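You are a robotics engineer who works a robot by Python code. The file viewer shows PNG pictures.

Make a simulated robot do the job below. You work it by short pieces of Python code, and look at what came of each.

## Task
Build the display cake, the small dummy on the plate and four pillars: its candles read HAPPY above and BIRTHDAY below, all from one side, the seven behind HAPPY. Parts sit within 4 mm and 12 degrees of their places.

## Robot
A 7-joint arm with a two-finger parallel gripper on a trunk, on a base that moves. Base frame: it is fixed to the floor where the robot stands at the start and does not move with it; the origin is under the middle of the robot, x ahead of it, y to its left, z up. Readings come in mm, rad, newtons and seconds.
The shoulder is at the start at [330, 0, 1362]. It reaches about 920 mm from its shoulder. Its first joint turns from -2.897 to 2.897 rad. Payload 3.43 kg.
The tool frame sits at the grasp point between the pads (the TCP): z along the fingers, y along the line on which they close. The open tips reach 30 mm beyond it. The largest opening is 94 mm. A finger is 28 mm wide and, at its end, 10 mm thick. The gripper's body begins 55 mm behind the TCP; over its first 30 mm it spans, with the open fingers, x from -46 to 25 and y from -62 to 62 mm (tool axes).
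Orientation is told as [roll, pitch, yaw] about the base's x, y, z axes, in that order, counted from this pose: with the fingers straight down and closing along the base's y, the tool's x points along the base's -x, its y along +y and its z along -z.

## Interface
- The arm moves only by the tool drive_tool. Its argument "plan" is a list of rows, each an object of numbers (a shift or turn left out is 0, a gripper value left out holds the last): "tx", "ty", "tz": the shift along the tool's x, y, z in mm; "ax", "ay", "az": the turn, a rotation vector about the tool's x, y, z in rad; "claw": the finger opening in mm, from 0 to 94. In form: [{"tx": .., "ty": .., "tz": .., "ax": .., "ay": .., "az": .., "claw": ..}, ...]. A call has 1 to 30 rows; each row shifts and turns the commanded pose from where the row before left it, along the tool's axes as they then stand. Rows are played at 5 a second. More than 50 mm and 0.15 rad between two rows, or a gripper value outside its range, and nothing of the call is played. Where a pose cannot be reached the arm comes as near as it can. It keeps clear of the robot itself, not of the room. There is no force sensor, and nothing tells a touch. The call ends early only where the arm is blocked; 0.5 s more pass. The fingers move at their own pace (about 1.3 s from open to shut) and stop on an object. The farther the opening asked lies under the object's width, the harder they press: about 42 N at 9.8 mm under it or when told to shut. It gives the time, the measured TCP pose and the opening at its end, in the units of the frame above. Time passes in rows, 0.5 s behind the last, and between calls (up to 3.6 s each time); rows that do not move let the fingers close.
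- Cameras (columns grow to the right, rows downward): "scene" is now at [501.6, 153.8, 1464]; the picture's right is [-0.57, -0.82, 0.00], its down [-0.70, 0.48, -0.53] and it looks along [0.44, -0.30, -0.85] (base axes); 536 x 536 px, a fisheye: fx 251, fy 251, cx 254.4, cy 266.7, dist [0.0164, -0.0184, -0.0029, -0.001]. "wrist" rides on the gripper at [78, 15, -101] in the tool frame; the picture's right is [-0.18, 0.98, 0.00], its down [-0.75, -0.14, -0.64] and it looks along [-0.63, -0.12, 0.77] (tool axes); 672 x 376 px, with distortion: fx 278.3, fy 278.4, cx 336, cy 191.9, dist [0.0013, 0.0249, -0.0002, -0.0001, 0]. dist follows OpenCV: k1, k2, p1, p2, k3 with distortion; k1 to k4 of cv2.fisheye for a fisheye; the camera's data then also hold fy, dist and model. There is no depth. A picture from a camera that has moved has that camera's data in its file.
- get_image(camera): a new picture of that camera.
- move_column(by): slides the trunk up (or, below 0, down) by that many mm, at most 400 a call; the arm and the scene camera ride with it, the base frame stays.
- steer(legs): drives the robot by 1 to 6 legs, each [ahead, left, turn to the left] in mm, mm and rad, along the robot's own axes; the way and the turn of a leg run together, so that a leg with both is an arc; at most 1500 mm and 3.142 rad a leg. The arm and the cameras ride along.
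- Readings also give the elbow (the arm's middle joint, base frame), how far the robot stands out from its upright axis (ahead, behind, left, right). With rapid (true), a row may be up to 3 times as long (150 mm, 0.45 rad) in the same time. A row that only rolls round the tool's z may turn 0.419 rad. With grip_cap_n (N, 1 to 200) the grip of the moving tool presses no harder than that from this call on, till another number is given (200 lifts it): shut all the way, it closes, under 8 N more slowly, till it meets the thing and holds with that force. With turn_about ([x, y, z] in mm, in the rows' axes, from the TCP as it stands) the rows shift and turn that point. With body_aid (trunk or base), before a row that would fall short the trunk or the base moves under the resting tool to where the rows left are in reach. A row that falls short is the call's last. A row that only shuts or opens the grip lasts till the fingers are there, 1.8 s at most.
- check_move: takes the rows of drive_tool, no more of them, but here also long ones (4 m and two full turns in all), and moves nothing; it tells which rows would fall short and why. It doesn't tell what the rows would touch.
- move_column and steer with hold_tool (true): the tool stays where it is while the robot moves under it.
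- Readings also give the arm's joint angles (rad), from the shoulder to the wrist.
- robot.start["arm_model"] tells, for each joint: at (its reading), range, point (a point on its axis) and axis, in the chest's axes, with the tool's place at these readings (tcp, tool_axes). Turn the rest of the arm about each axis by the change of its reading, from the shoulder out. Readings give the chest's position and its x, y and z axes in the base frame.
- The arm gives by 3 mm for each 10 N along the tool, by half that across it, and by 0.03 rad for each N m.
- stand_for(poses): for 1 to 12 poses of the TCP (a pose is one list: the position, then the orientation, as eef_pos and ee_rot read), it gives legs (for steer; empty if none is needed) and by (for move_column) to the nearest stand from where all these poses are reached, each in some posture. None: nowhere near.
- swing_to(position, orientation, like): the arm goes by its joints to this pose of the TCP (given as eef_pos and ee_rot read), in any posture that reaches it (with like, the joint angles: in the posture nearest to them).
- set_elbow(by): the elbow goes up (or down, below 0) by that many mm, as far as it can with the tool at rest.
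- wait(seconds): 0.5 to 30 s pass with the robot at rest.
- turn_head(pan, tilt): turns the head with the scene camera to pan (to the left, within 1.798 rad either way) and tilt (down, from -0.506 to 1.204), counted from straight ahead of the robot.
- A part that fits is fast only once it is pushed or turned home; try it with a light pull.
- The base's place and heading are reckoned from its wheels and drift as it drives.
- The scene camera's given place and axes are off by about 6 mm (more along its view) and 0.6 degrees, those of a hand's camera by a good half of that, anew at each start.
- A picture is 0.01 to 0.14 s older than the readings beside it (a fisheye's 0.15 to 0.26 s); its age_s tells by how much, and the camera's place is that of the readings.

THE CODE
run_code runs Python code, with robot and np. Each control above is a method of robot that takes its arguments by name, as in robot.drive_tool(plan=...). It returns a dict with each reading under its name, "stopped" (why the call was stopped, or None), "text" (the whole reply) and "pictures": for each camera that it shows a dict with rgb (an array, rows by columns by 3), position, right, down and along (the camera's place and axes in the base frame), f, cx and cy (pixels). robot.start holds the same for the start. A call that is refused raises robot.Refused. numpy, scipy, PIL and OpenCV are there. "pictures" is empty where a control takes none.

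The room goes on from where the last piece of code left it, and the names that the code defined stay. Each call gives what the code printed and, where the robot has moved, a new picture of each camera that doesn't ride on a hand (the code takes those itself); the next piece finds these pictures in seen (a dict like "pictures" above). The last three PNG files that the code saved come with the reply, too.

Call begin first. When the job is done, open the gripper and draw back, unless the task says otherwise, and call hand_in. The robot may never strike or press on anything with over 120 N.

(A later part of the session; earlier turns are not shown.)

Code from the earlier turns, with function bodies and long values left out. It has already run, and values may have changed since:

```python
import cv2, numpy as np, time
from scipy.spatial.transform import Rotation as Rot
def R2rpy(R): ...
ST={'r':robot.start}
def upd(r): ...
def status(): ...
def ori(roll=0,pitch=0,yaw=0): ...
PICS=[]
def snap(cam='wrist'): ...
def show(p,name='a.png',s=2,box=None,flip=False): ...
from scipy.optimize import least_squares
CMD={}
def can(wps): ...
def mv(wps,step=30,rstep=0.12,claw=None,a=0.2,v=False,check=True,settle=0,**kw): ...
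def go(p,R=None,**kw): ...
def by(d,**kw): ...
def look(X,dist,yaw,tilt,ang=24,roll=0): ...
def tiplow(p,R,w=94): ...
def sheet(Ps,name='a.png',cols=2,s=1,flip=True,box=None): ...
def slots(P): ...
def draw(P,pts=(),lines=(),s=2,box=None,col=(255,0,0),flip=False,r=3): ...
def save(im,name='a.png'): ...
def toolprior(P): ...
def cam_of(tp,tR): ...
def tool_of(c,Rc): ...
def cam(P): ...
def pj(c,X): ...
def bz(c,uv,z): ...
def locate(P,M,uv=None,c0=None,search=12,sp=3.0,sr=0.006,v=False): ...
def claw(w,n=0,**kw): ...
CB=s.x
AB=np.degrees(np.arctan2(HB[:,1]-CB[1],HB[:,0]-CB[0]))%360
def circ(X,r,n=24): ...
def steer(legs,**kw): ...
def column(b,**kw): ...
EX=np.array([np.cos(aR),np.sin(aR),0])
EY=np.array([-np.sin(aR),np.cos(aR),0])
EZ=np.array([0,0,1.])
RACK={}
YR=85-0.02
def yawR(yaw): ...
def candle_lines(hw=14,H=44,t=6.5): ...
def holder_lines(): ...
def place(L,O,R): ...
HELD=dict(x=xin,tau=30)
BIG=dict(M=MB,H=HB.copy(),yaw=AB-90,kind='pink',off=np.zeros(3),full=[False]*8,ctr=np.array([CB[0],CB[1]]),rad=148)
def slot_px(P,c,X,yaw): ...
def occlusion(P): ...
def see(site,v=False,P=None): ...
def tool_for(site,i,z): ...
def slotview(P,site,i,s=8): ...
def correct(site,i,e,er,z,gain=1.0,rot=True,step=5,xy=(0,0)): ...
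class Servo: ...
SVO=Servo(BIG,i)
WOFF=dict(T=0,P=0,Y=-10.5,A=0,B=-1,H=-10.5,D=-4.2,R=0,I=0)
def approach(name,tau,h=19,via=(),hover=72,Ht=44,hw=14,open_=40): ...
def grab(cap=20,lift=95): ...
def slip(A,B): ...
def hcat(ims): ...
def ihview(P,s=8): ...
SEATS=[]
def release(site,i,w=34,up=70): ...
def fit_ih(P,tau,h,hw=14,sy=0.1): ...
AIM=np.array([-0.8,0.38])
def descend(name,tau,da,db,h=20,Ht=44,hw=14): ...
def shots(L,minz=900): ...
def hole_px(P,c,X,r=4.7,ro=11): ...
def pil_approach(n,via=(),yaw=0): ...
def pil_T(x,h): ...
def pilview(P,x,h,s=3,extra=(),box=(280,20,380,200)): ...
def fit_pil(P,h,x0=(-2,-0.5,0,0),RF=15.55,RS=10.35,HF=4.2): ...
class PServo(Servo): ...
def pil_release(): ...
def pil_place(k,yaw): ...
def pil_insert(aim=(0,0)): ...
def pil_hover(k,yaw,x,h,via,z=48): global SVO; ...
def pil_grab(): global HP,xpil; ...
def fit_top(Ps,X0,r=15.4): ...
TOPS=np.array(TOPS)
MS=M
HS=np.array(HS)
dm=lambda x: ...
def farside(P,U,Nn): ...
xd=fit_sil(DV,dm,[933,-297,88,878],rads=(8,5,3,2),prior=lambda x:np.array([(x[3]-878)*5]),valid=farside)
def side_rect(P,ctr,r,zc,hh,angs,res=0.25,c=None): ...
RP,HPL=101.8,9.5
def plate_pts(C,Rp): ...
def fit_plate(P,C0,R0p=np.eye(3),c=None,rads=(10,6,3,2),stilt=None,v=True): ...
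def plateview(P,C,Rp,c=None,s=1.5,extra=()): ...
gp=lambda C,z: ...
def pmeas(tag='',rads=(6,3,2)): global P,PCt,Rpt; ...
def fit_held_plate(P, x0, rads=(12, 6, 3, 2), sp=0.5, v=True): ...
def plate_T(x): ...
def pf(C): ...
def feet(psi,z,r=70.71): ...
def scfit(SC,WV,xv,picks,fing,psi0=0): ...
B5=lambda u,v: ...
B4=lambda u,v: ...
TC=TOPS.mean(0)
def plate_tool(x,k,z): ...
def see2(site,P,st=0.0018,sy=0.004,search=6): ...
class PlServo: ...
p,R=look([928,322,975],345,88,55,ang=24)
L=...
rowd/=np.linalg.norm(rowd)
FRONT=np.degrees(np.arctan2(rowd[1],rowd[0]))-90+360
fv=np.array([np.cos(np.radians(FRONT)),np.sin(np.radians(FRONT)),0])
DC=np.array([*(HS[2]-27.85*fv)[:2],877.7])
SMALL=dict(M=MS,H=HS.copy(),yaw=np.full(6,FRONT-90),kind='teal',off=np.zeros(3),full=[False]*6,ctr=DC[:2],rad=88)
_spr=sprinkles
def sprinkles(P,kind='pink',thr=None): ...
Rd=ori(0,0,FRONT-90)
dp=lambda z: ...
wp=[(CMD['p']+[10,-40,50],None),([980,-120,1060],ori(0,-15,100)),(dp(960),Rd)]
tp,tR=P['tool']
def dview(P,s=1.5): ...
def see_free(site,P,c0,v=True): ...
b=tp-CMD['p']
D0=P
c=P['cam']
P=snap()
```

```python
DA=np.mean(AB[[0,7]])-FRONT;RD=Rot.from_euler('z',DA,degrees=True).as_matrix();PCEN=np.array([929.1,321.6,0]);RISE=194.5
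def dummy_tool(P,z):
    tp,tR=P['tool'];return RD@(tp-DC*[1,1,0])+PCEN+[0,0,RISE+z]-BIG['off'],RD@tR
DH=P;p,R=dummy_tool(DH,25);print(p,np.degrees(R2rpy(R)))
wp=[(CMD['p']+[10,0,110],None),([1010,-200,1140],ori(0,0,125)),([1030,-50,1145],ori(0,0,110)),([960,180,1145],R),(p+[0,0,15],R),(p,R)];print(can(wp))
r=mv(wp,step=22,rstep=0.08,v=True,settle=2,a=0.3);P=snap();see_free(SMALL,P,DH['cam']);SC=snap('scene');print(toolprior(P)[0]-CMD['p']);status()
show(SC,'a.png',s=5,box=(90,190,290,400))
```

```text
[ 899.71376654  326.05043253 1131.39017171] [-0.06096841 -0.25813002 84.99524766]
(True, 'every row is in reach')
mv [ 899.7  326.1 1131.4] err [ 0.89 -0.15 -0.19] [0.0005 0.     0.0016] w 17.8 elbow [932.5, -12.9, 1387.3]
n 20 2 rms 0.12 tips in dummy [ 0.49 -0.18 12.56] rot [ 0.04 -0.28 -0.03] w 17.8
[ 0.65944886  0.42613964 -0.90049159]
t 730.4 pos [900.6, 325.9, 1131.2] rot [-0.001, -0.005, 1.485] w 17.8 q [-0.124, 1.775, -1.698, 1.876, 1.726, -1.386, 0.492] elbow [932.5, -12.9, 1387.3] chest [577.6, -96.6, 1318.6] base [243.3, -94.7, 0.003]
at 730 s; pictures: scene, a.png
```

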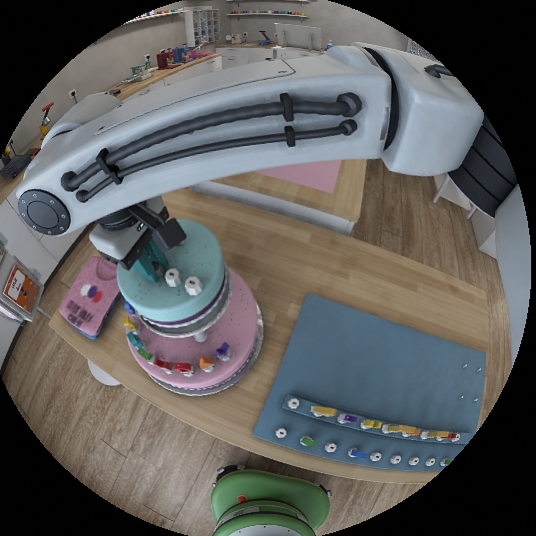

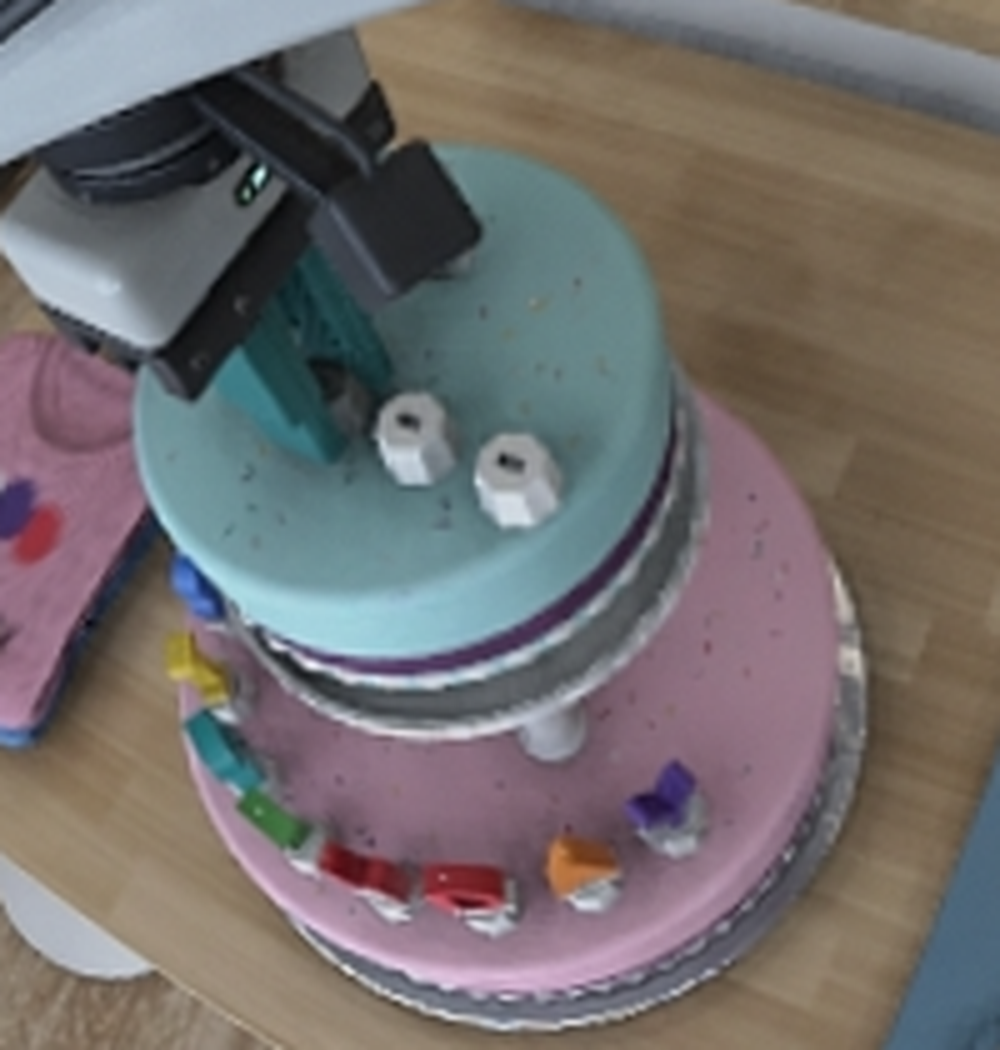

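```python
BB=[]
def dgo(z,dxy=(0,0),free=True):
    global P
    p,R=dummy_tool(DH,z);b=np.mean(BB,0) if BB else 0;go(p+[*dxy,0]-b,R,step=3,a=0,settle=1,check=False);P=snap();e=toolprior(P)[0]-CMD['p']
    if free: BB.append(e)
    print(z,'err',(toolprior(P)[0]-p).round(2),end=' ');see_free(SMALL,P,DH['cam'])
for z in (18,12,8): dgo(z)
c=cam_of(*toolprior(P));c=(c[0]+BIG['off'],c[1])
L=[pj(c,l) for i in range(5) for l in place(candle_lines(14,44,6.2),BIG['H'][i],yawR(BIG['yaw'][i]))]+[pj(c,circ([CB[0],CB[1],891],156,120)[20:75])]
SC=snap('scene')
save(hcat([draw(P,lines=L,s=4,box=(400,0,560,200)),draw(SC,s=6,box=(110,230,260,363))]))
```

```text
18 err [-0.95  2.38 -2.6 ] n 21 2 rms 0.11 tips in dummy [ 0.49 -0.17 12.57] rot [ 0.05 -0.29 -0.03] w 17.8
12 err [ 0.98 -1.85  0.32] n 21 2 rms 0.11 tips in dummy [ 0.5  -0.18 12.55] rot [ 0.04 -0.26 -0.03] w 17.8
8 err [ 0.89 -1.78  1.49] n 21 2 rms 0.13 tips in dummy [ 0.5  -0.18 12.56] rot [ 0.05 -0.27 -0.03] w 17.8
at 733 s; pictures: scene, a.png
```

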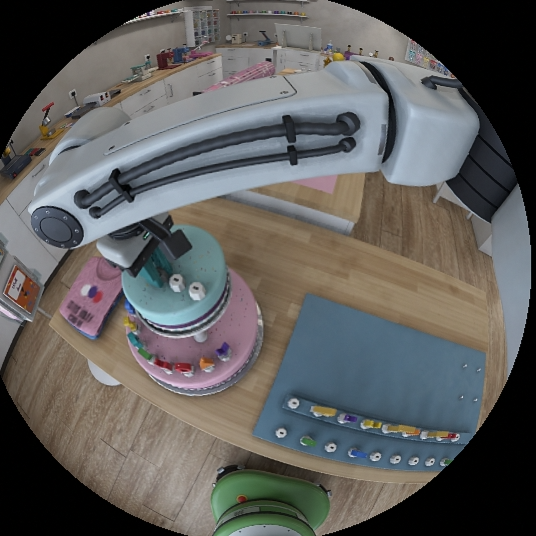

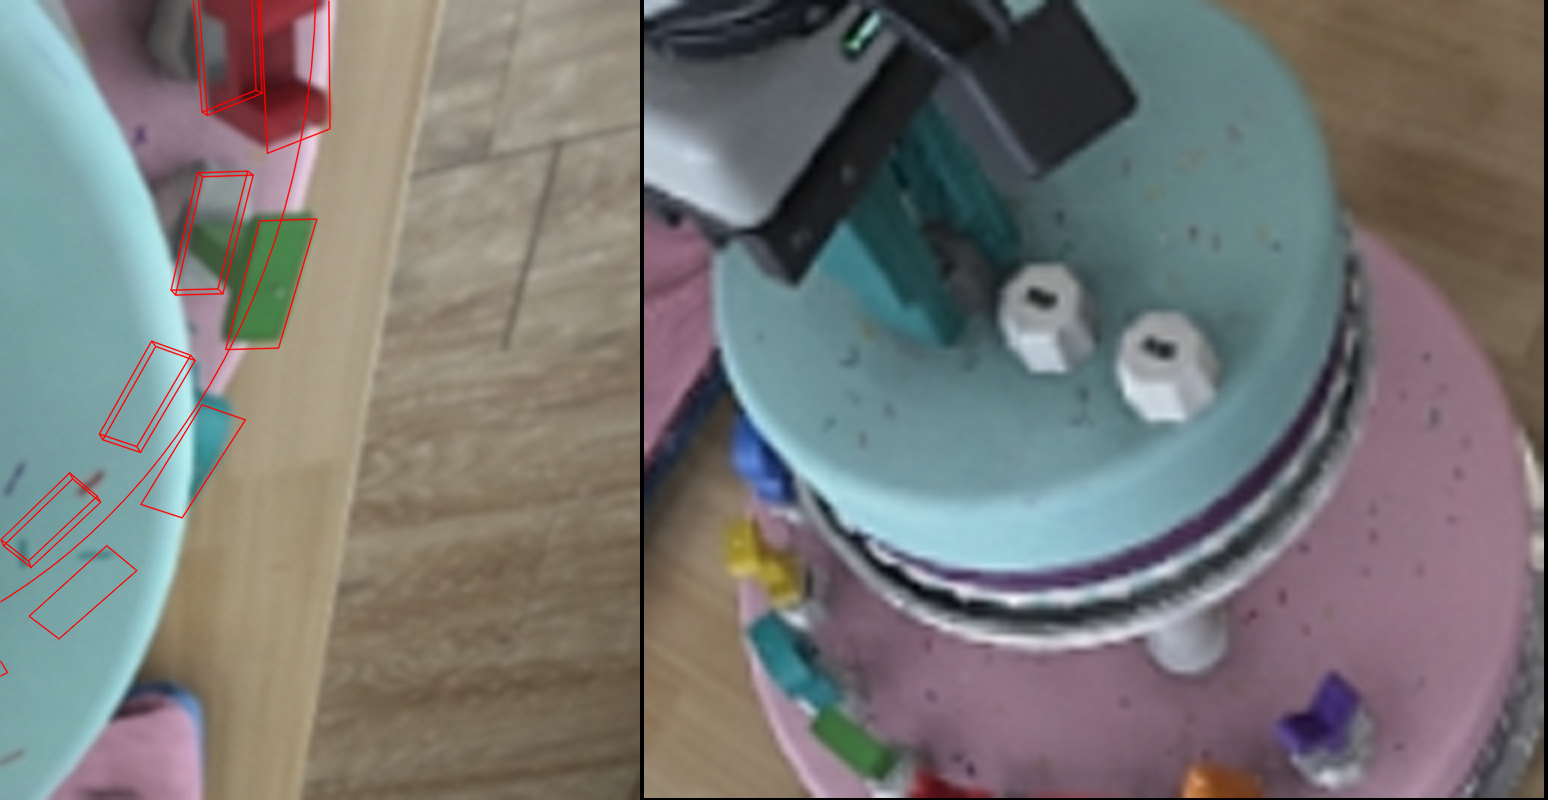

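```python
BB=[np.array([0.3,0.3,-1.4])]
for z in (5,2,-0.5,-2.0): dgo(z,free=False)
SC=snap('scene');save(draw(SC,s=6,box=(110,230,260,363)))
```

```text
5 err [ 0.04 -0.16 -0.73] n 19 2 rms 0.12 tips in dummy [ 0.48 -0.18 12.6 ] rot [ 0.07 -0.29 -0.01] w 17.8
2 err [ 0.48  0.11 -0.27] n 21 2 rms 0.12 tips in dummy [ 0.49 -0.19 12.56] rot [ 0.05 -0.26 -0.03] w 17.8
-0.5 err [ 0.25  0.25 -0.23] n 21 2 rms 0.12 tips in dummy [ 0.49 -0.19 12.56] rot [ 0.05 -0.28 -0.03] w 17.8
-2.0 err [0.14 0.5  1.44] n 19 2 rms 0.12 tips in dummy [ 0.49 -0.2  12.57] rot [ 0.03 -0.3  -0.05] w 17.8
at 736 s; pictures: scene, a.png
```

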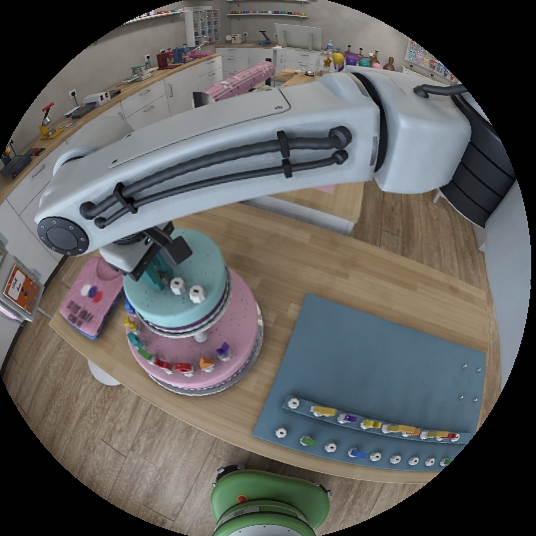

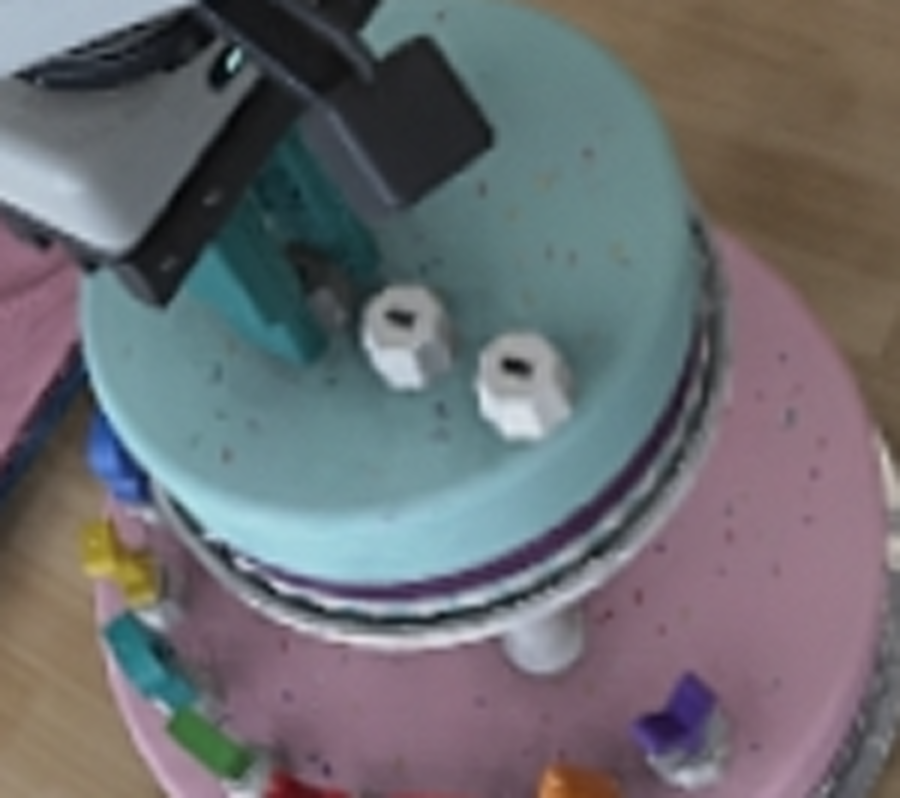

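```python
dgo(-1.0,free=False);print(claw(42,2));P=snap();see_free(SMALL,P,DH['cam'])
# base -> dummy-map transform
def setT(P):
    tp,tR=toolprior(P);Rm=P['tool'][1]@tR.T;a=Rot.from_matrix(Rm).as_rotvec()[2];Rm=Rot.from_rotvec([0,0,a]).as_matrix();SMALL['T']=(Rm,P['tool'][0]-Rm@tp);return np.degrees(a)
print(setT(P),-DA)
by([0,0,30],step=8,a=0);by([0,0,50],step=20);claw(94)
def s2b(X): Rm,tm=SMALL['T'];return (np.array(X)-tm)@Rm
print(s2b(DC)+BIG['off'])
# views that hold both tiers
o=shots([(85,12,300,(915,260,1020)),(20,15,300,(865,315,1020))],minz=1125)
for P in o:
    Q=dict(P)
    try: see2(BIG,Q);cb=Q['cam'];print('big n',Q['n'],Q['d'].round(1))
    except Exception as e: cb=cam_of(*toolprior(P));cb=(cb[0]+BIG['off'],cb[1]);print('big: readings only')
    see(SMALL,True,P);cs=P['cam'];Rr=cb[1]@cs[1].T;X=cb[0]+Rr@(DC-cs[0]);print('dummy top centre',X.round(2),'rot',np.degrees(Rot.from_matrix(Rr@RD.T).as_rotvec()).round(2));P['cb']=cb
save(hcat([draw(P,lines=[pj(P['cb'],circ([929,321.5,z],RP,90)) for z in (996,1005.5)],s=2.3,box=(140,0,540,230),flip=True) for P in o]))
```

```text
-1.0 err [-0.54  0.11  0.09] n 21 2 rms 0.13 tips in dummy [ 0.49 -0.18 12.56] rot [ 0.06 -0.29 -0.03] w 17.8
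41.9
n 16 2 rms 0.16 tips in dummy [ 0.51 -0.18 11.81] rot [ 0.11 -0.47 -0.02] w 41.9
55.19331657708617 55.186138524892556
[ 928.55329003  321.30640609 1071.04082371]
85 12 [ 897.  183. 1181.] 1149 elbow [924.9, -200.3, 1414.3]
20 15 [ 780.  296. 1176.] 1144 elbow [919.1, -3.4, 1430.4]
big n 28 [-0.2  0.7 -0.6]
see n 30 rms 0.27 slots [(2, [-0.05, -0.23]), (3, [-0.1, -0.32]), (4, [-0.14, -0.28]), (5, [0.21, -0.22])] d [-0.3  0.5 -0.8]
dummy top centre [ 929.19  320.82 1070.78] rot [-0.12 -0.05 -0.24]
big n 22 [-0.7 -0.3 -0.2]
see n 20 rms 0.2 slots [(0, [-0.07, 0.08]), (1, [-0.19, 0.03]), (2, [0.01, 0.06]), (3, [-0.04, 0.02])] d [ 0.1 -1.2 -0.3]
dummy top centre [ 928.59  321.38 1070.72] rot [ 0.02  0.11 -0.13]
at 745 s; pictures: scene, a.png
```

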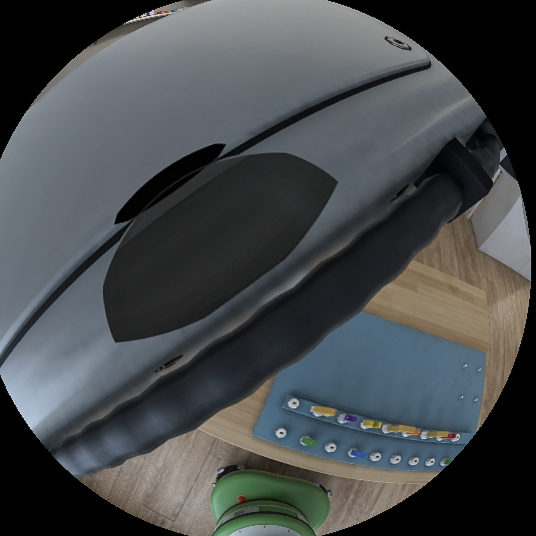

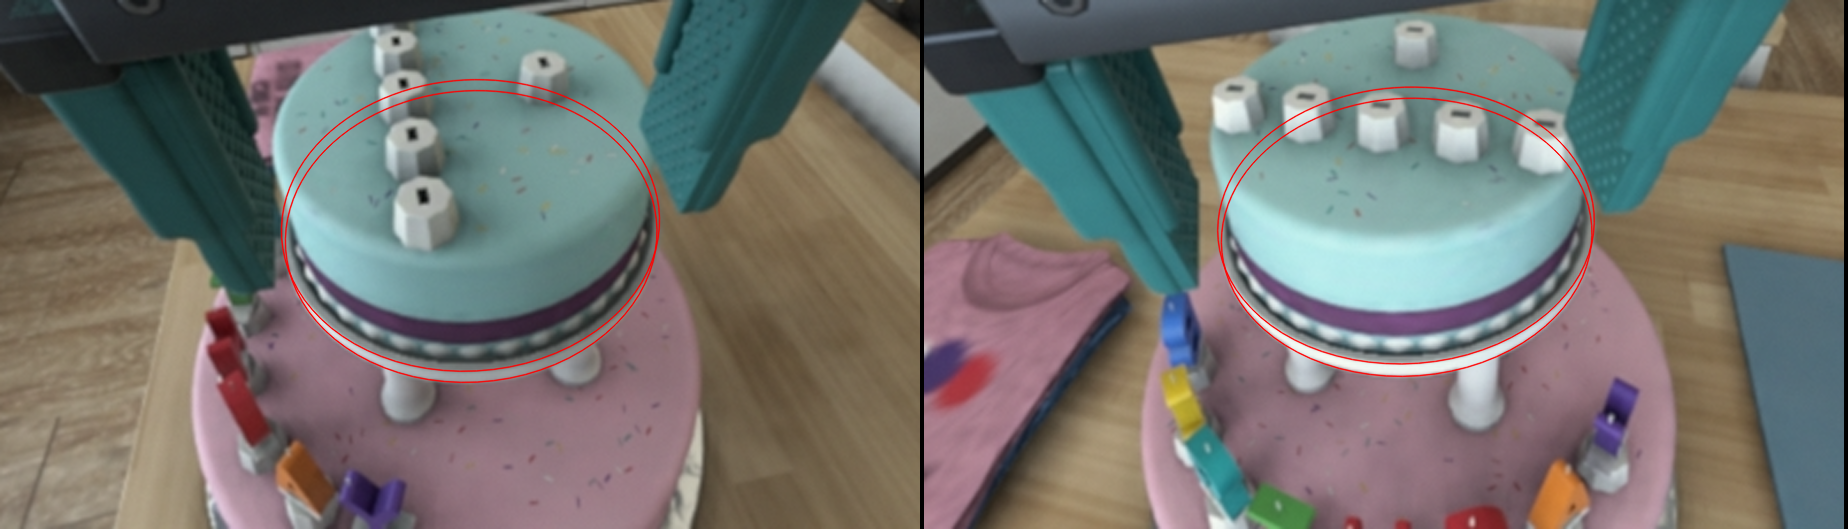

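```python
mv([([880,200,1190],ori(0,-15,60)),([1000,-50,1150],ori(0,-20,85)),([960,-250,1080],ori(0,-20,YR))],v=True,claw=40)
upd(robot.turn_head(pan=0.0,tilt=1.0))
column(45,hold_tool=True)
steer([[-170,80,0]]);status()
```

```text
mv [ 960. -250. 1080.] err [ 1.1  0.8 -1.5] [ 0.0008 -0.001  -0.0015] w 40.3 elbow [643.1, -461.3, 1296.4]
tcp [961.0, -249.0, 1078.6] chest [577.6, -95.8, 1359.1] elbow [638.8, -459.6, 1312.6]
base [74.8, -12.0, 0.006] tcp [787.9, -167.6, 1080.9] chest [404.8, -14.8, 1359.6]
t 756.0 pos [787.9, -167.6, 1080.9] rot [0.0, -0.349, 1.483] w 40.3 q [1.496, 1.463, -1.721, 2.208, 1.639, -1.265, -0.798] elbow [472.0, -379.9, 1313.8] chest [404.8, -14.8, 1359.6] base [74.8, -12.0, 0.006]
at 756 s; pictures: scene
```

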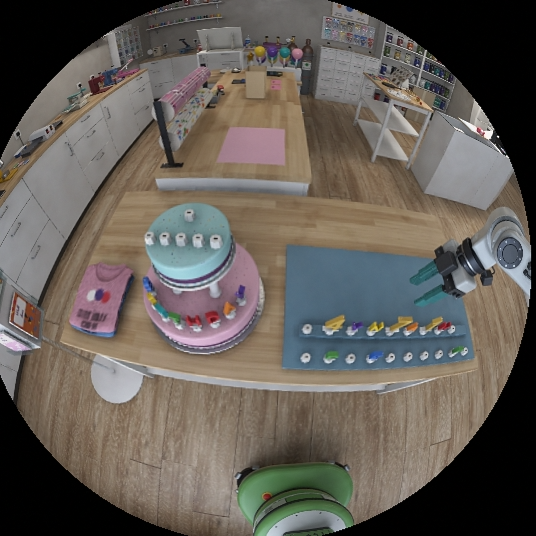

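```python
def rack_offset(Ps,names):
    D=[]
    for P in Ps:
        c=cam(P);S=slots(P)
        for n in names:
            X=RACK[n]+[0,0,0.9]
            if ((X-c[0])@c[1])[2]<60 or not len(S): continue
            B=bz(c,S[:,:2],X[2]);d=np.linalg.norm(B-X,axis=1)
            if d.min()<12: e=B[d.argmin()]-X;D.append([e@EX,e@EY]);print(n,np.round(D[-1],1),end='; ')
    print();return np.array(D)
EMPTY=['T','Y1','A1','B','H1','D','R','I','none']
o=shots([(85,0,270,(705,-400,830)),(85,0,265,(715,-250,830))],minz=940)
D=rack_offset(o,EMPTY);print(np.median(D,0))
sheet(o,s=1.4,box=(100,0,572,230))
```

```text
85 0 [ 694. -430.  976.] 946 elbow [372.8, -381.1, 1305.4]
85 0 [ 705. -278.  972.] 942 elbow [393.6, -378.9, 1282.0]
B [0.1 4.9]; H1 [0.4 4.7]; D [0.6 4.6]; none [0.4 5. ]; A1 [-0.3  4.3]; B [-0.   4.2]; H1 [0.3 3.8]; 
[0.32836985 4.63506244]
at 761 s; pictures: scene, a.png
```

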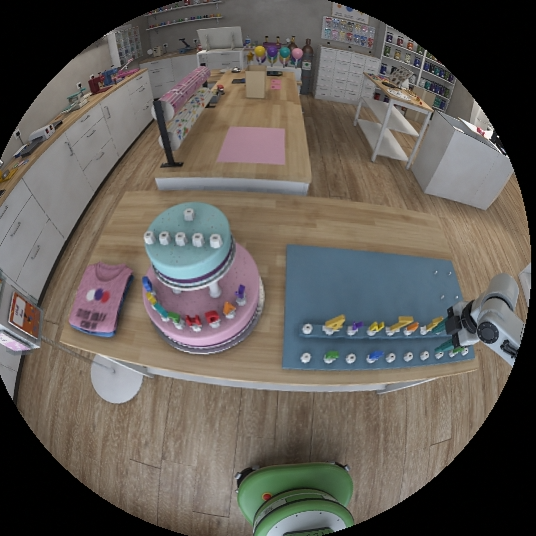

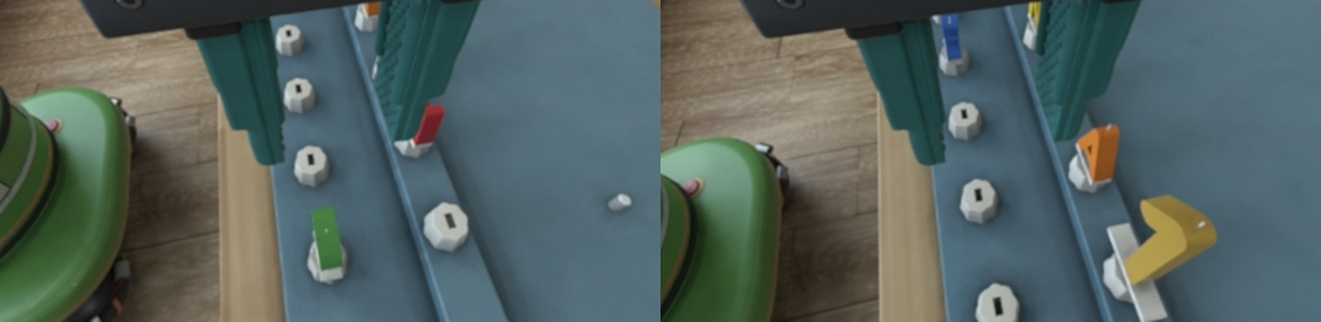

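```python
RACKOFF=0.3*EX+4.4*EY
ims=approach('H2',20,h=20,via=[([740,-330,1020],ori(0,-10,YR))]);save(hcat(ims))
```

```text
wick off a,b 1.22 3.81 q 35
elbow [461.1, -359.0, 1220.1] q [1.511, 1.222, -1.857, 1.358, 1.637, -1.241, -1.653]
at 765 s; pictures: scene, a.png
```

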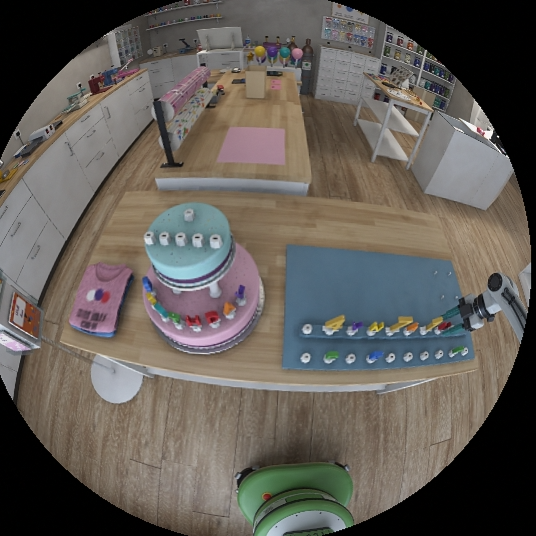

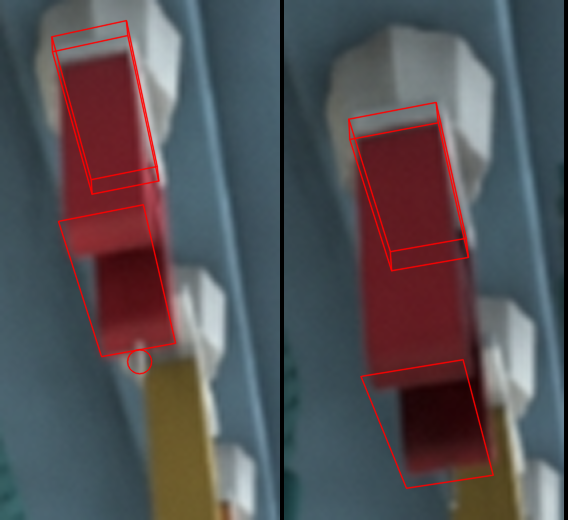

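```python
grab()
HELD['x']=np.array([-0.3,-0.4,HELD['hest'],0])
SMALL['H'][:,2]=894.6
UP=[([790,-200,1100],None),([860,50,1200],None)]
p,R=tool_for(SMALL,4,85);print(p);mv(UP+[(p+[0,-25,0],R)],a=0.3,settle=2,v=True)
P=snap();Rm,tm=SMALL['T'];c0=cam_of(*toolprior(P));c0=(Rm@c0[0]+tm,Rm@c0[1]);see_free(SMALL,P,c0,v=False);print(len(P['spr']),(Rm.T@(P['cam'][0]-c0[0])).round(1),np.degrees(Rot.from_matrix(P['cam'][1]@c0[1].T).as_rotvec()).round(2))
save(dview(P,2))
for i in range(6):
    p,R=tool_for(SMALL,i,2);c=cam_of(Rm@p+tm,Rm@R);U=pj(c,MS);ok=(U[:,1]>5)&(U[:,1]<370)&(U[:,0]>5)&(U[:,0]<667);ok[ok]&=~occlusion(P)[U[ok,1].astype(int),U[ok,0].astype(int)];print(i,ok.sum(),pj(c,HS)[:,1].round())
```

```text
w 11.6 h 19.89 19.74
[ 891.87713873  244.4406393  1235.67482767]
mv [ 891.9  219.4 1235.7] err [1.02 0.36 1.13] [-0.0002 -0.0019 -0.0077] w 11.6 elbow [738.8, -162.4, 1416.2]
25 [ 1.7 -2.8 -0.1] [ 0.    0.08 -0.09]
0 17 [   99.    45.   -40.  -213. -1159.    -3.]
1 23 [ 136.   99.   45.  -40. -212.   71.]
2 29 [164. 136.  99.  45. -39. 118.]
3 26 [185. 164. 136.  99.  45. 151.]
4 19 [202. 185. 164. 136.  99. 176.]
5 24 [151. 120.  77.  15. -90.  99.]
at 776 s; pictures: scene, a.png
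```

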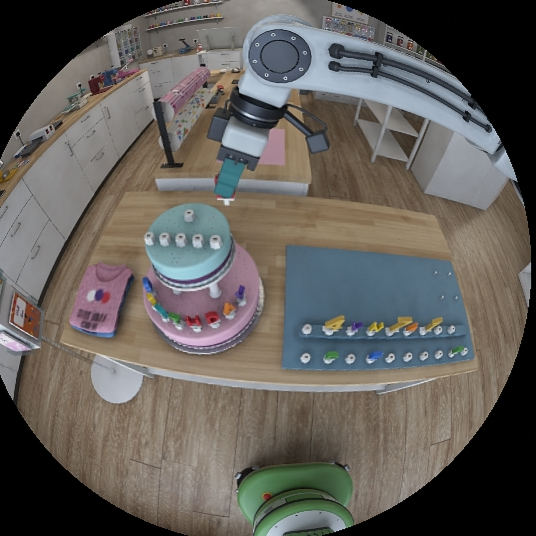

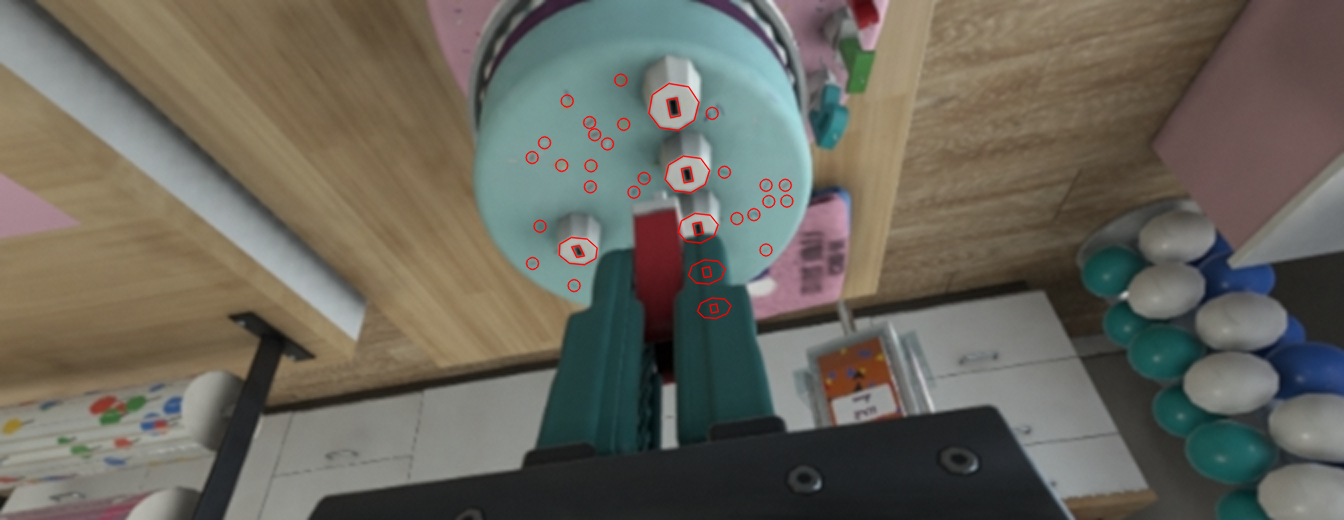

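```python
SMALL['off']=P['cam'][0]-c0[0]
def hover_s(i,via=(),z=20,side=24,base=4,zs=(66,50)):
    global SVO
    site=SMALL;HELD['x']=np.array([-0.3,-0.4,HELD['hest'],0]);Rs=site['T'][0].T@yawR(site['yaw'][i]);Qs=[]
    for k,zz in enumerate(zs):
        p,R=tool_for(site,base,zz);mv((list(via) if k==0 else [])+[(p+Rs@[8,side,0],R)],a=0.3,settle=1);Qs.append(snap())
    fits=[fit_ih(q,HELD['tau'],HELD['hest'],HELD['hw']) for q in Qs];xs=np.array([f[0] for f in fits])
    assert max(f[1] for f in fits)<0.55 and np.ptp(xs[:,0])<0.6 and abs(xs[:,0].mean())<3,'fits disagree';HELD['x']=xs.mean(0)
    p,R=tool_for(site,i,z);pa,_=tool_for(site,i,zs[0]);mv([(pa+Rs@[10,0,0],R),(pa-[0,0,10],R),(p,R)],step=15,settle=1,a=0.3)
    SVO=Servo(site,i);SVO.meas('hover')
    if np.linalg.norm(SVO.er)>0.45: correct(site,i,SVO.e,SVO.er,z);SVO.B=[];SVO.meas('turned')
    print('elbow',ST['r']['elbow'],SVO.P['ns']);return [ihview(Qs[1],6),slotview(SVO.P,site,i,6)[0]]
def insert(site,i,tries=((0,0),(0.8,0),(-0.8,0),(0,0.6),(0,-0.6))):
    global SVO
    SVO=Servo(site,i);SVO.meas('z')
    for z in (9,5,2.5):
        SVO.to([*AIM,z],step=5);SVO.meas('z')
    for t in tries:
        xy=AIM+t;SVO.to([*xy,2.0]) if t!=(0,0) else None
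        ref=SVO.P if t==(0,0) else snap()
        SVO.to([*xy,-2.2],step=1.5);e=SVO.meas('in?',False);s=slip(ref,SVO.P)
        if e[2]<-0.9 and abs(s)<0.7:
            SVO.to([*(0.5*xy+0.5*e[:2]),-5],step=1.5);e=SVO.meas('in?',False);s=slip(ref,SVO.P)
            if e[2]<-3.6 and abs(s)<0.8: break
        print('not in; slip',s);SVO.to([*xy,3]);
        if abs(s)>=0.7: return False
    else: return False
    for z in (-9.5,-13,-15.8,-17.2):
        SVO.to([*e[:2],z],step=1.5);e=SVO.meas('push',False);s=slip(ref,SVO.P)
        if (z>-14 and e[2]-z>2.0) or abs(s)>1.0: print('resists',s);return False
        if z<-15 and e[2]-z>1.0 and e[2]<-14.2: break
    print('seated at',e.round(2),'slip',s);SEATS.append((HELD['name'],HELD['tau'],e))
    if not -17.3<e[2]<-13.6: return False
    SVO.to([*e[:2],e[2]-0.2]);return True
def finish_s(i,via=(),**kw):
    ims=hover_s(i,via,**kw);ok=insert(SMALL,i);print('OK' if ok else 'NOT SEATED');ims.append(ihview(SVO.P,6))
    if ok: ims.append(release(SMALL,i,up=62))
    return ims
AIM=np.array([-0.8,0.38])
save(hcat(finish_s(0)))
```

```text
inhand [ 0.21 -0.38] rel rms 0.32 chroma 0.22
inhand [ 0.31 -0.38] rel rms 0.31 chroma 0.25
hover cmd [ 0.03 -1.28 18.7 ] tip [ 0.03 -1.28 18.7 ] rot [-0.09 -0.04  0.02] n 14
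elbow [774.4, -0.1, 1377.0] [(0, [0.18, -0.1]), (1, [0.13, -0.09])]
z cmd [-0.01 -1.26 18.64] tip [-0.01 -1.26 18.64] rot [-0.07 -0.03  0.  ] n 14
z cmd [-0.33  0.65  9.36] tip [0.15 0.91 9.72] rot [-0.11 -0.    0.01] n 14
z cmd [-0.7   0.41  5.21] tip [-0.5   0.46  5.64] rot [-0.03  0.01 -0.01] n 14
z cmd [-0.78  0.49  2.64] tip [-0.73  0.83  3.06] rot [-0.06 -0.04 -0.  ] n 15
in? cmd [-0.8   0.38 -2.2 ] tip [-1.06  0.92 -1.42] rot [-0.13 -0.02  0.06] n 15
in? cmd [-0.93  0.65 -5.  ] tip [-1.61  0.67 -4.62] rot [-0.05 -0.08  0.01] n 14
push cmd [-1.61  0.67 -9.5 ] tip [-1.57  0.48 -8.49] rot [-0.17  0.02  0.09] n 13
push cmd [ -1.57   0.48 -13.  ] tip [ -1.51   0.46 -12.31] rot [-0.15  0.03  0.14] n 13
push cmd [ -1.51   0.46 -15.8 ] tip [ -1.65   0.45 -14.09] rot [-0.15 -0.05  0.21] n 15
push cmd [ -1.65   0.45 -17.2 ] tip [ -1.74   0.49 -15.58] rot [-0.14  0.01  0.18] n 14
seated at [ -1.74   0.49 -15.58] slip 0.2
OK
at 792 s; pictures: scene, a.png
```

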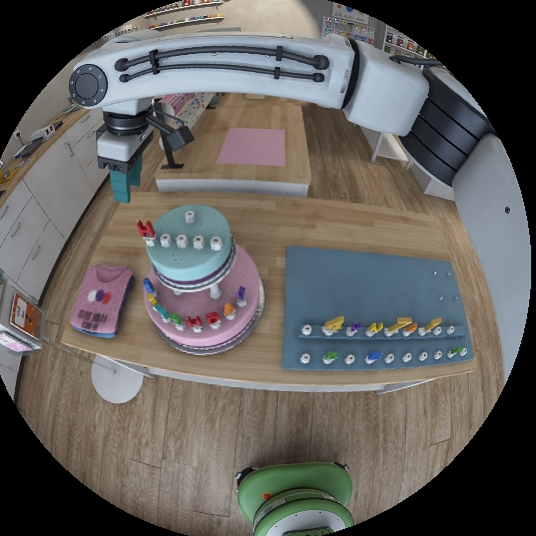

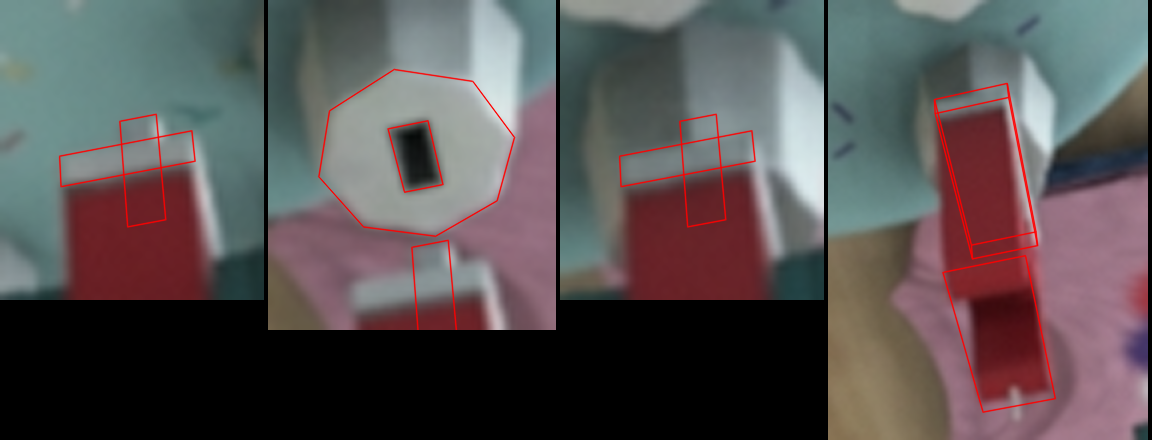

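```python
AIM=np.array([-1.0,0.42]);RACKOFF=0.5*EX+5.0*EY
DOWN=[([880,150,1235],None),([800,-100,1110],ori(0,-20,YR))]
ims=approach('A2',20,h=21,via=DOWN);save(hcat(ims))
```

```text
wick off a,b -1.92 -1.63 q 10
Traceback (most recent call last):
  File "code117", line 4, in <module>
    ims=approach('A2',20,h=21,via=DOWN);save(hcat(ims))
  File "code44", line 18, in approach
    assert q>15 and abs(da)<4 and abs(db)<5,'wick not found'
           ^^^^^^^^^^^^^^^^^^^^^^^^^^^^^^^^
AssertionError: wick not found
at 799 s; pictures: scene
```

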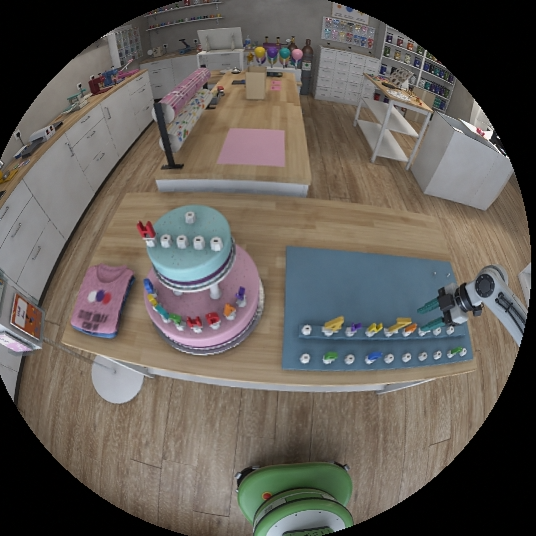

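```python
def hoverview(name,Ht=44,hw=14,da=0,db=0):
    P=PICS[-1];O=RACK[name]+RACKOFF+da*EX+db*EY;c=cam_of(CMD['p'],CMD['R']);Wk=O-WOFF[name[0]]*EY+(Ht+2.3)*EZ;u=pj(c,Wk);print(u)
    bx=(int(u[0])-35,max(0,int(u[1])-95),int(u[0])+35,max(0,int(u[1])-95)+130)
    return hcat([draw(P,pts=[u],r=12,lines=[pj(c,l) for l in place(candle_lines(hw,Ht,6.2),O,yawR(YR))],s=5,box=bx),draw(P,s=5,box=bx)])
save(hoverview('A2'))
```

```text
[330.26905213 110.70610304]
at 799 s; pictures: a.png
```

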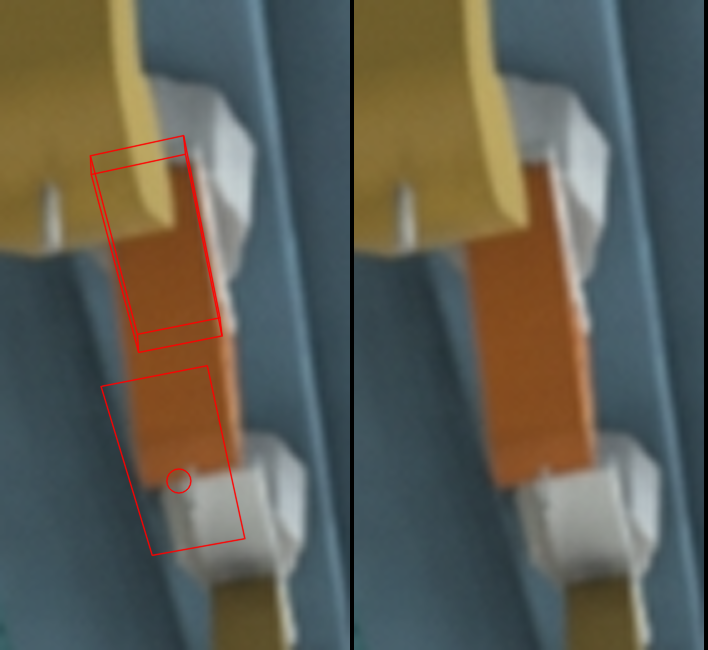

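```python
ims=descend('A2',20,-1.8,1.0,h=21)
grab()
ims+=finish_s(1,UP);save(hcat(ims))
```

```text
w 11.8 h 19.84 20.01
inhand [-1.57 -0.38] rel rms 0.32 chroma 0.14
inhand [-1.94 -0.38] rel rms 0.33 chroma 0.12
hover cmd [ 0.47 -1.05 20.95] tip [ 0.47 -1.05 20.95] rot [-0.   -0.15  0.13] n 22
elbow [776.5, -39.4, 1353.4] [(1, [0.04, 0.04]), (2, [-0.15, -0.13]), (5, [-0.13, -0.01])]
z cmd [ 0.44 -1.04 20.88] tip [ 0.44 -1.04 20.88] rot [ 0.02 -0.14  0.13] n 22
z cmd [-0.84  0.    8.88] tip [-0.69 -0.42  8.77] rot [-0.06 -0.11  0.19] n 21
z cmd [-0.94  0.36  4.98] tip [-0.82  0.24  4.93] rot [ 0.05 -0.15  0.11] n 21
z cmd [-0.97  0.47  2.41] tip [-0.88  0.61  2.14] rot [ 0.08 -0.17  0.12] n 19
in? cmd [-1.    0.42 -2.2 ] tip [-1.55  1.04 -2.02] rot [ 0.04 -0.12  0.11] n 18
in? cmd [-1.27  0.73 -5.  ] tip [-2.25  0.68 -4.47] rot [ 0.07 -0.18  0.13] n 18
push cmd [-2.25  0.68 -9.5 ] tip [-1.96  0.44 -9.2 ] rot [-0.01 -0.11  0.35] n 19
push cmd [ -1.96   0.44 -13.  ] tip [ -1.98   0.44 -12.36] rot [-0.03 -0.11  0.41] n 22
push cmd [ -1.98   0.44 -15.8 ] tip [ -1.98  -0.04 -15.38] rot [ 0.04 -0.14  0.34] n 21
push cmd [ -1.98  -0.04 -17.2 ] tip [ -1.99  -0.1  -16.45] rot [ 0.13 -0.06  0.32] n 21
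seated at [ -1.99  -0.1  -16.45] slip 0.1
OK
at 826 s; pictures: scene, a.png
```

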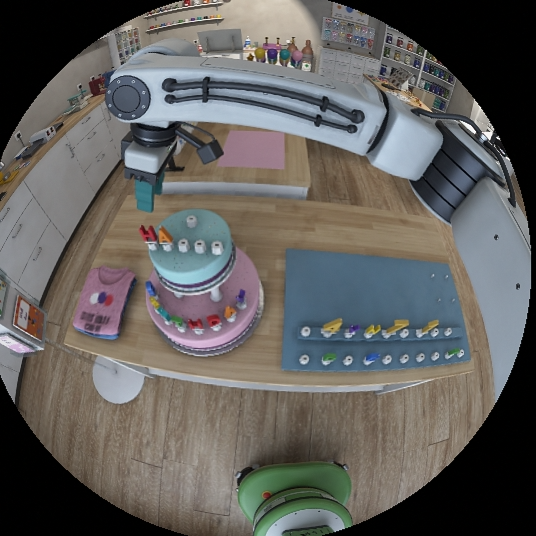

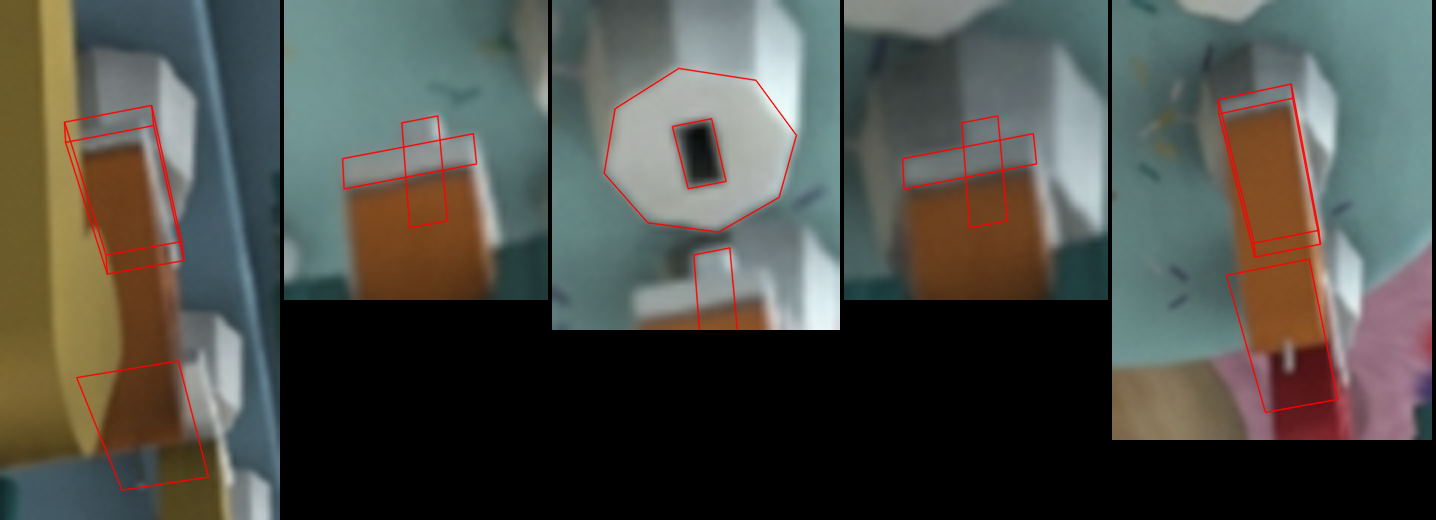

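```python
AIM=np.array([-1.2,0.35])
def approach2(name,tau,h=20,via=(),hover=72,Ht=44,hw=14,open_=40):
    try: return approach(name,tau,h,via,hover,Ht,hw,open_)
    except AssertionError: save(hoverview(name,Ht,hw));raise
ims=approach2('P1',20,via=[([880,150,1235],None),([800,-30,1080],ori(0,-20,YR))])
grab()
ims+=finish_s(2,[([800,-40,1100],None),([860,80,1200],None)]);save(hcat(ims))
```

```text
wick off a,b -1.83 1.94 q 29
elbow [460.2, -314.9, 1146.8] q [1.482, 1.014, -2.271, 2.203, 0.894, -1.141, -0.546]
w 11.9 h 19.94 19.78
inhand [-0.18 -0.4 ] rel rms 0.33 chroma 0.16
inhand [-0.14 -0.38] rel rms 0.33 chroma 0.17
hover cmd [ 0.8  -0.41 20.38] tip [ 0.8  -0.41 20.38] rot [ 0.24 -0.05 -0.12] n 28
elbow [771.9, -74.0, 1328.4] [(2, [0.09, 0.03]), (3, [0.06, 0.15]), (5, [-0.02, -0.02])]
z cmd [ 0.81 -0.41 20.39] tip [ 0.81 -0.41 20.39] rot [ 0.25 -0.05 -0.13] n 28
z cmd [-1.39  0.08  9.16] tip [-1.59 -0.19  9.31] rot [ 0.25 -0.1  -0.16] n 26
z cmd [-1.02  0.38  4.96] tip [-0.66  0.44  4.87] rot [ 0.3  -0.02 -0.12] n 28
z cmd [-1.35  0.45  2.47] tip [-1.82  0.76  2.37] rot [ 0.24  0.   -0.11] n 26
in? cmd [-1.2   0.35 -2.2 ] tip [-1.29 -0.16 -2.43] rot [ 0.22 -0.01 -0.13] n 26
in? cmd [-1.24  0.1  -5.  ] tip [-1.09  0.24 -5.26] rot [ 0.22 -0.   -0.15] n 26
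push cmd [-1.09  0.24 -9.5 ] tip [-1.08  0.49 -9.73] rot [ 0.2  -0.03 -0.12] n 26
push cmd [ -1.08   0.49 -13.  ] tip [ -1.06   0.51 -13.04] rot [ 0.19 -0.02 -0.1 ] n 26
push cmd [ -1.06   0.51 -15.8 ] tip [ -0.48   0.   -15.5 ] rot [ 0.26  0.03 -0.12] n 24
push cmd [ -0.48   0.   -17.2 ] tip [ -0.46  -0.02 -15.49] rot [ 0.32  0.08 -0.14] n 27
seated at [ -0.46  -0.02 -15.49] slip -0.0
OK
at 856 s; pictures: scene, a.png
```

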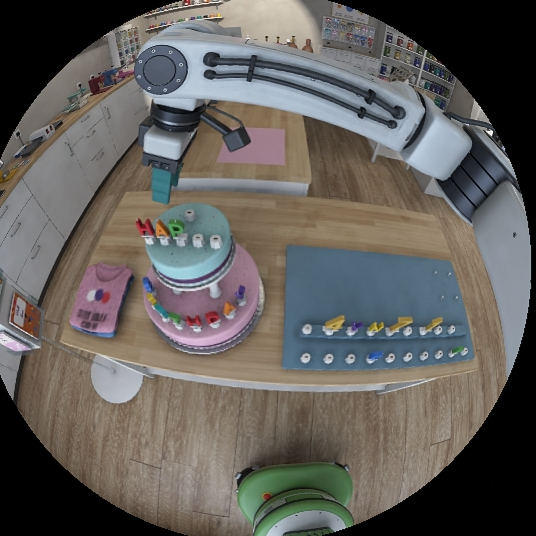

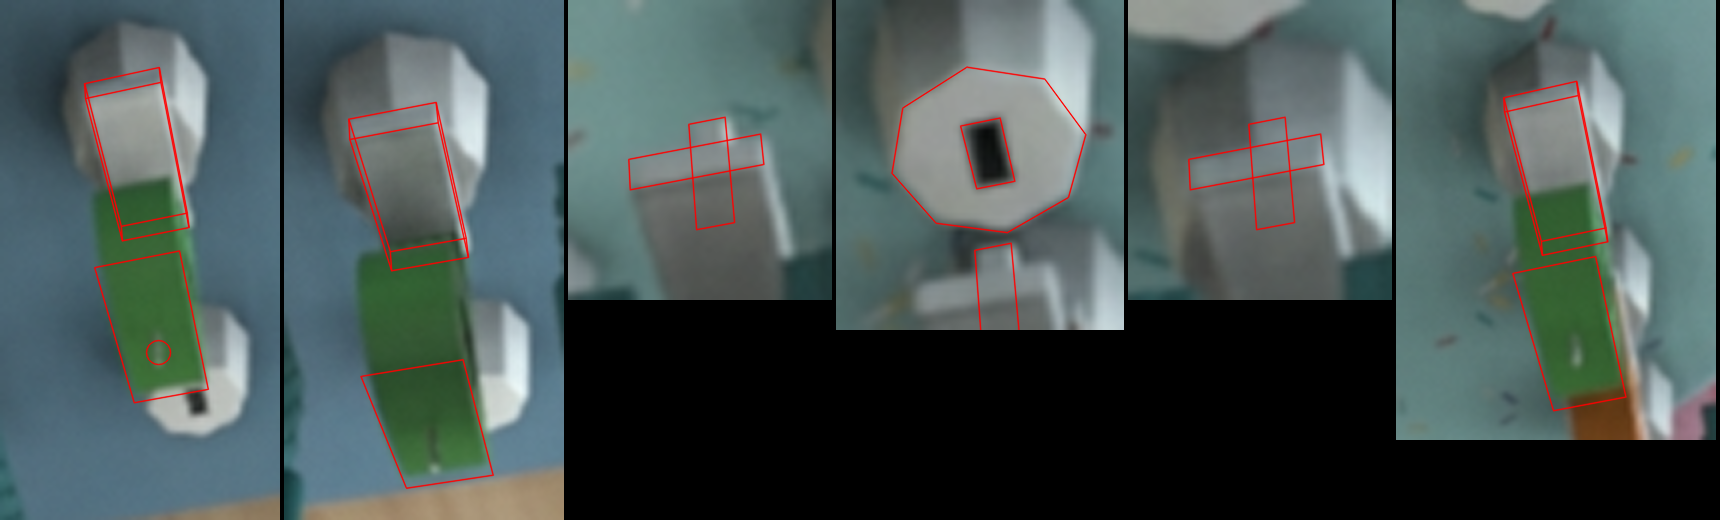

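```python
AIM=np.array([-1.1,0.27]);RACKOFF=0.0*EX+5.0*EY
ims=approach2('P2',20,via=DOWN+[([740,-300,1050],None)])
grab()
ims+=finish_s(3,[([740,-320,1060],None)]+UP);save(hcat(ims))
```

```text
wick off a,b 0.92 0.92 q 33
elbow [406.9, -349.3, 1184.0] q [1.681, 1.107, -1.731, 1.297, 1.501, -1.393, -1.848]
w 11.9 h 18.57 18.82
inhand [ 1.63 -0.38] rel rms 0.32 chroma 0.18
inhand [ 1.63 -0.38] rel rms 0.36 chroma 0.2
hover cmd [-0.35 -1.3  19.99] tip [-0.35 -1.3  19.99] rot [0.04 0.07 0.25] n 31
elbow [763.5, -105.7, 1324.9] [(3, [0.17, -0.02]), (4, [0.13, -0.44]), (5, [0.07, -0.01])]
z cmd [-0.34 -1.3  19.99] tip [-0.34 -1.3  19.99] rot [0.04 0.08 0.26] n 31
z cmd [-0.97 -0.09  8.93] tip [-0.84 -0.45  8.86] rot [ 0.08 -0.03  0.23] n 28
z cmd [-1.01  0.08  5.09] tip [-0.84 -0.29  5.28] rot [0.03 0.   0.28] n 28
z cmd [-1.09  0.27  2.44] tip [-1.07  0.28  2.27] rot [ 0.01 -0.01  0.23] n 27
in? cmd [-1.1   0.27 -2.2 ] tip [-0.19  0.51 -1.71] rot [ 0.03 -0.03  0.24] n 26
in? cmd [-0.65  0.39 -5.  ] tip [-0.9   0.7  -3.95] rot [0.1 0.1 0.2] n 26
push cmd [-0.9  0.7 -9.5] tip [-1.14  0.46 -9.46] rot [-0.03 -0.    0.17] n 24
push cmd [ -1.14   0.46 -13.  ] tip [ -1.74   0.46 -13.32] rot [-0.01 -0.03  0.13] n 26
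push cmd [ -1.74   0.46 -15.8 ] tip [ -1.7    0.47 -14.73] rot [-0.02 -0.03  0.18] n 25
seated at [ -1.7    0.47 -14.73] slip 0.2
OK
at 892 s; pictures: scene, a.png
```

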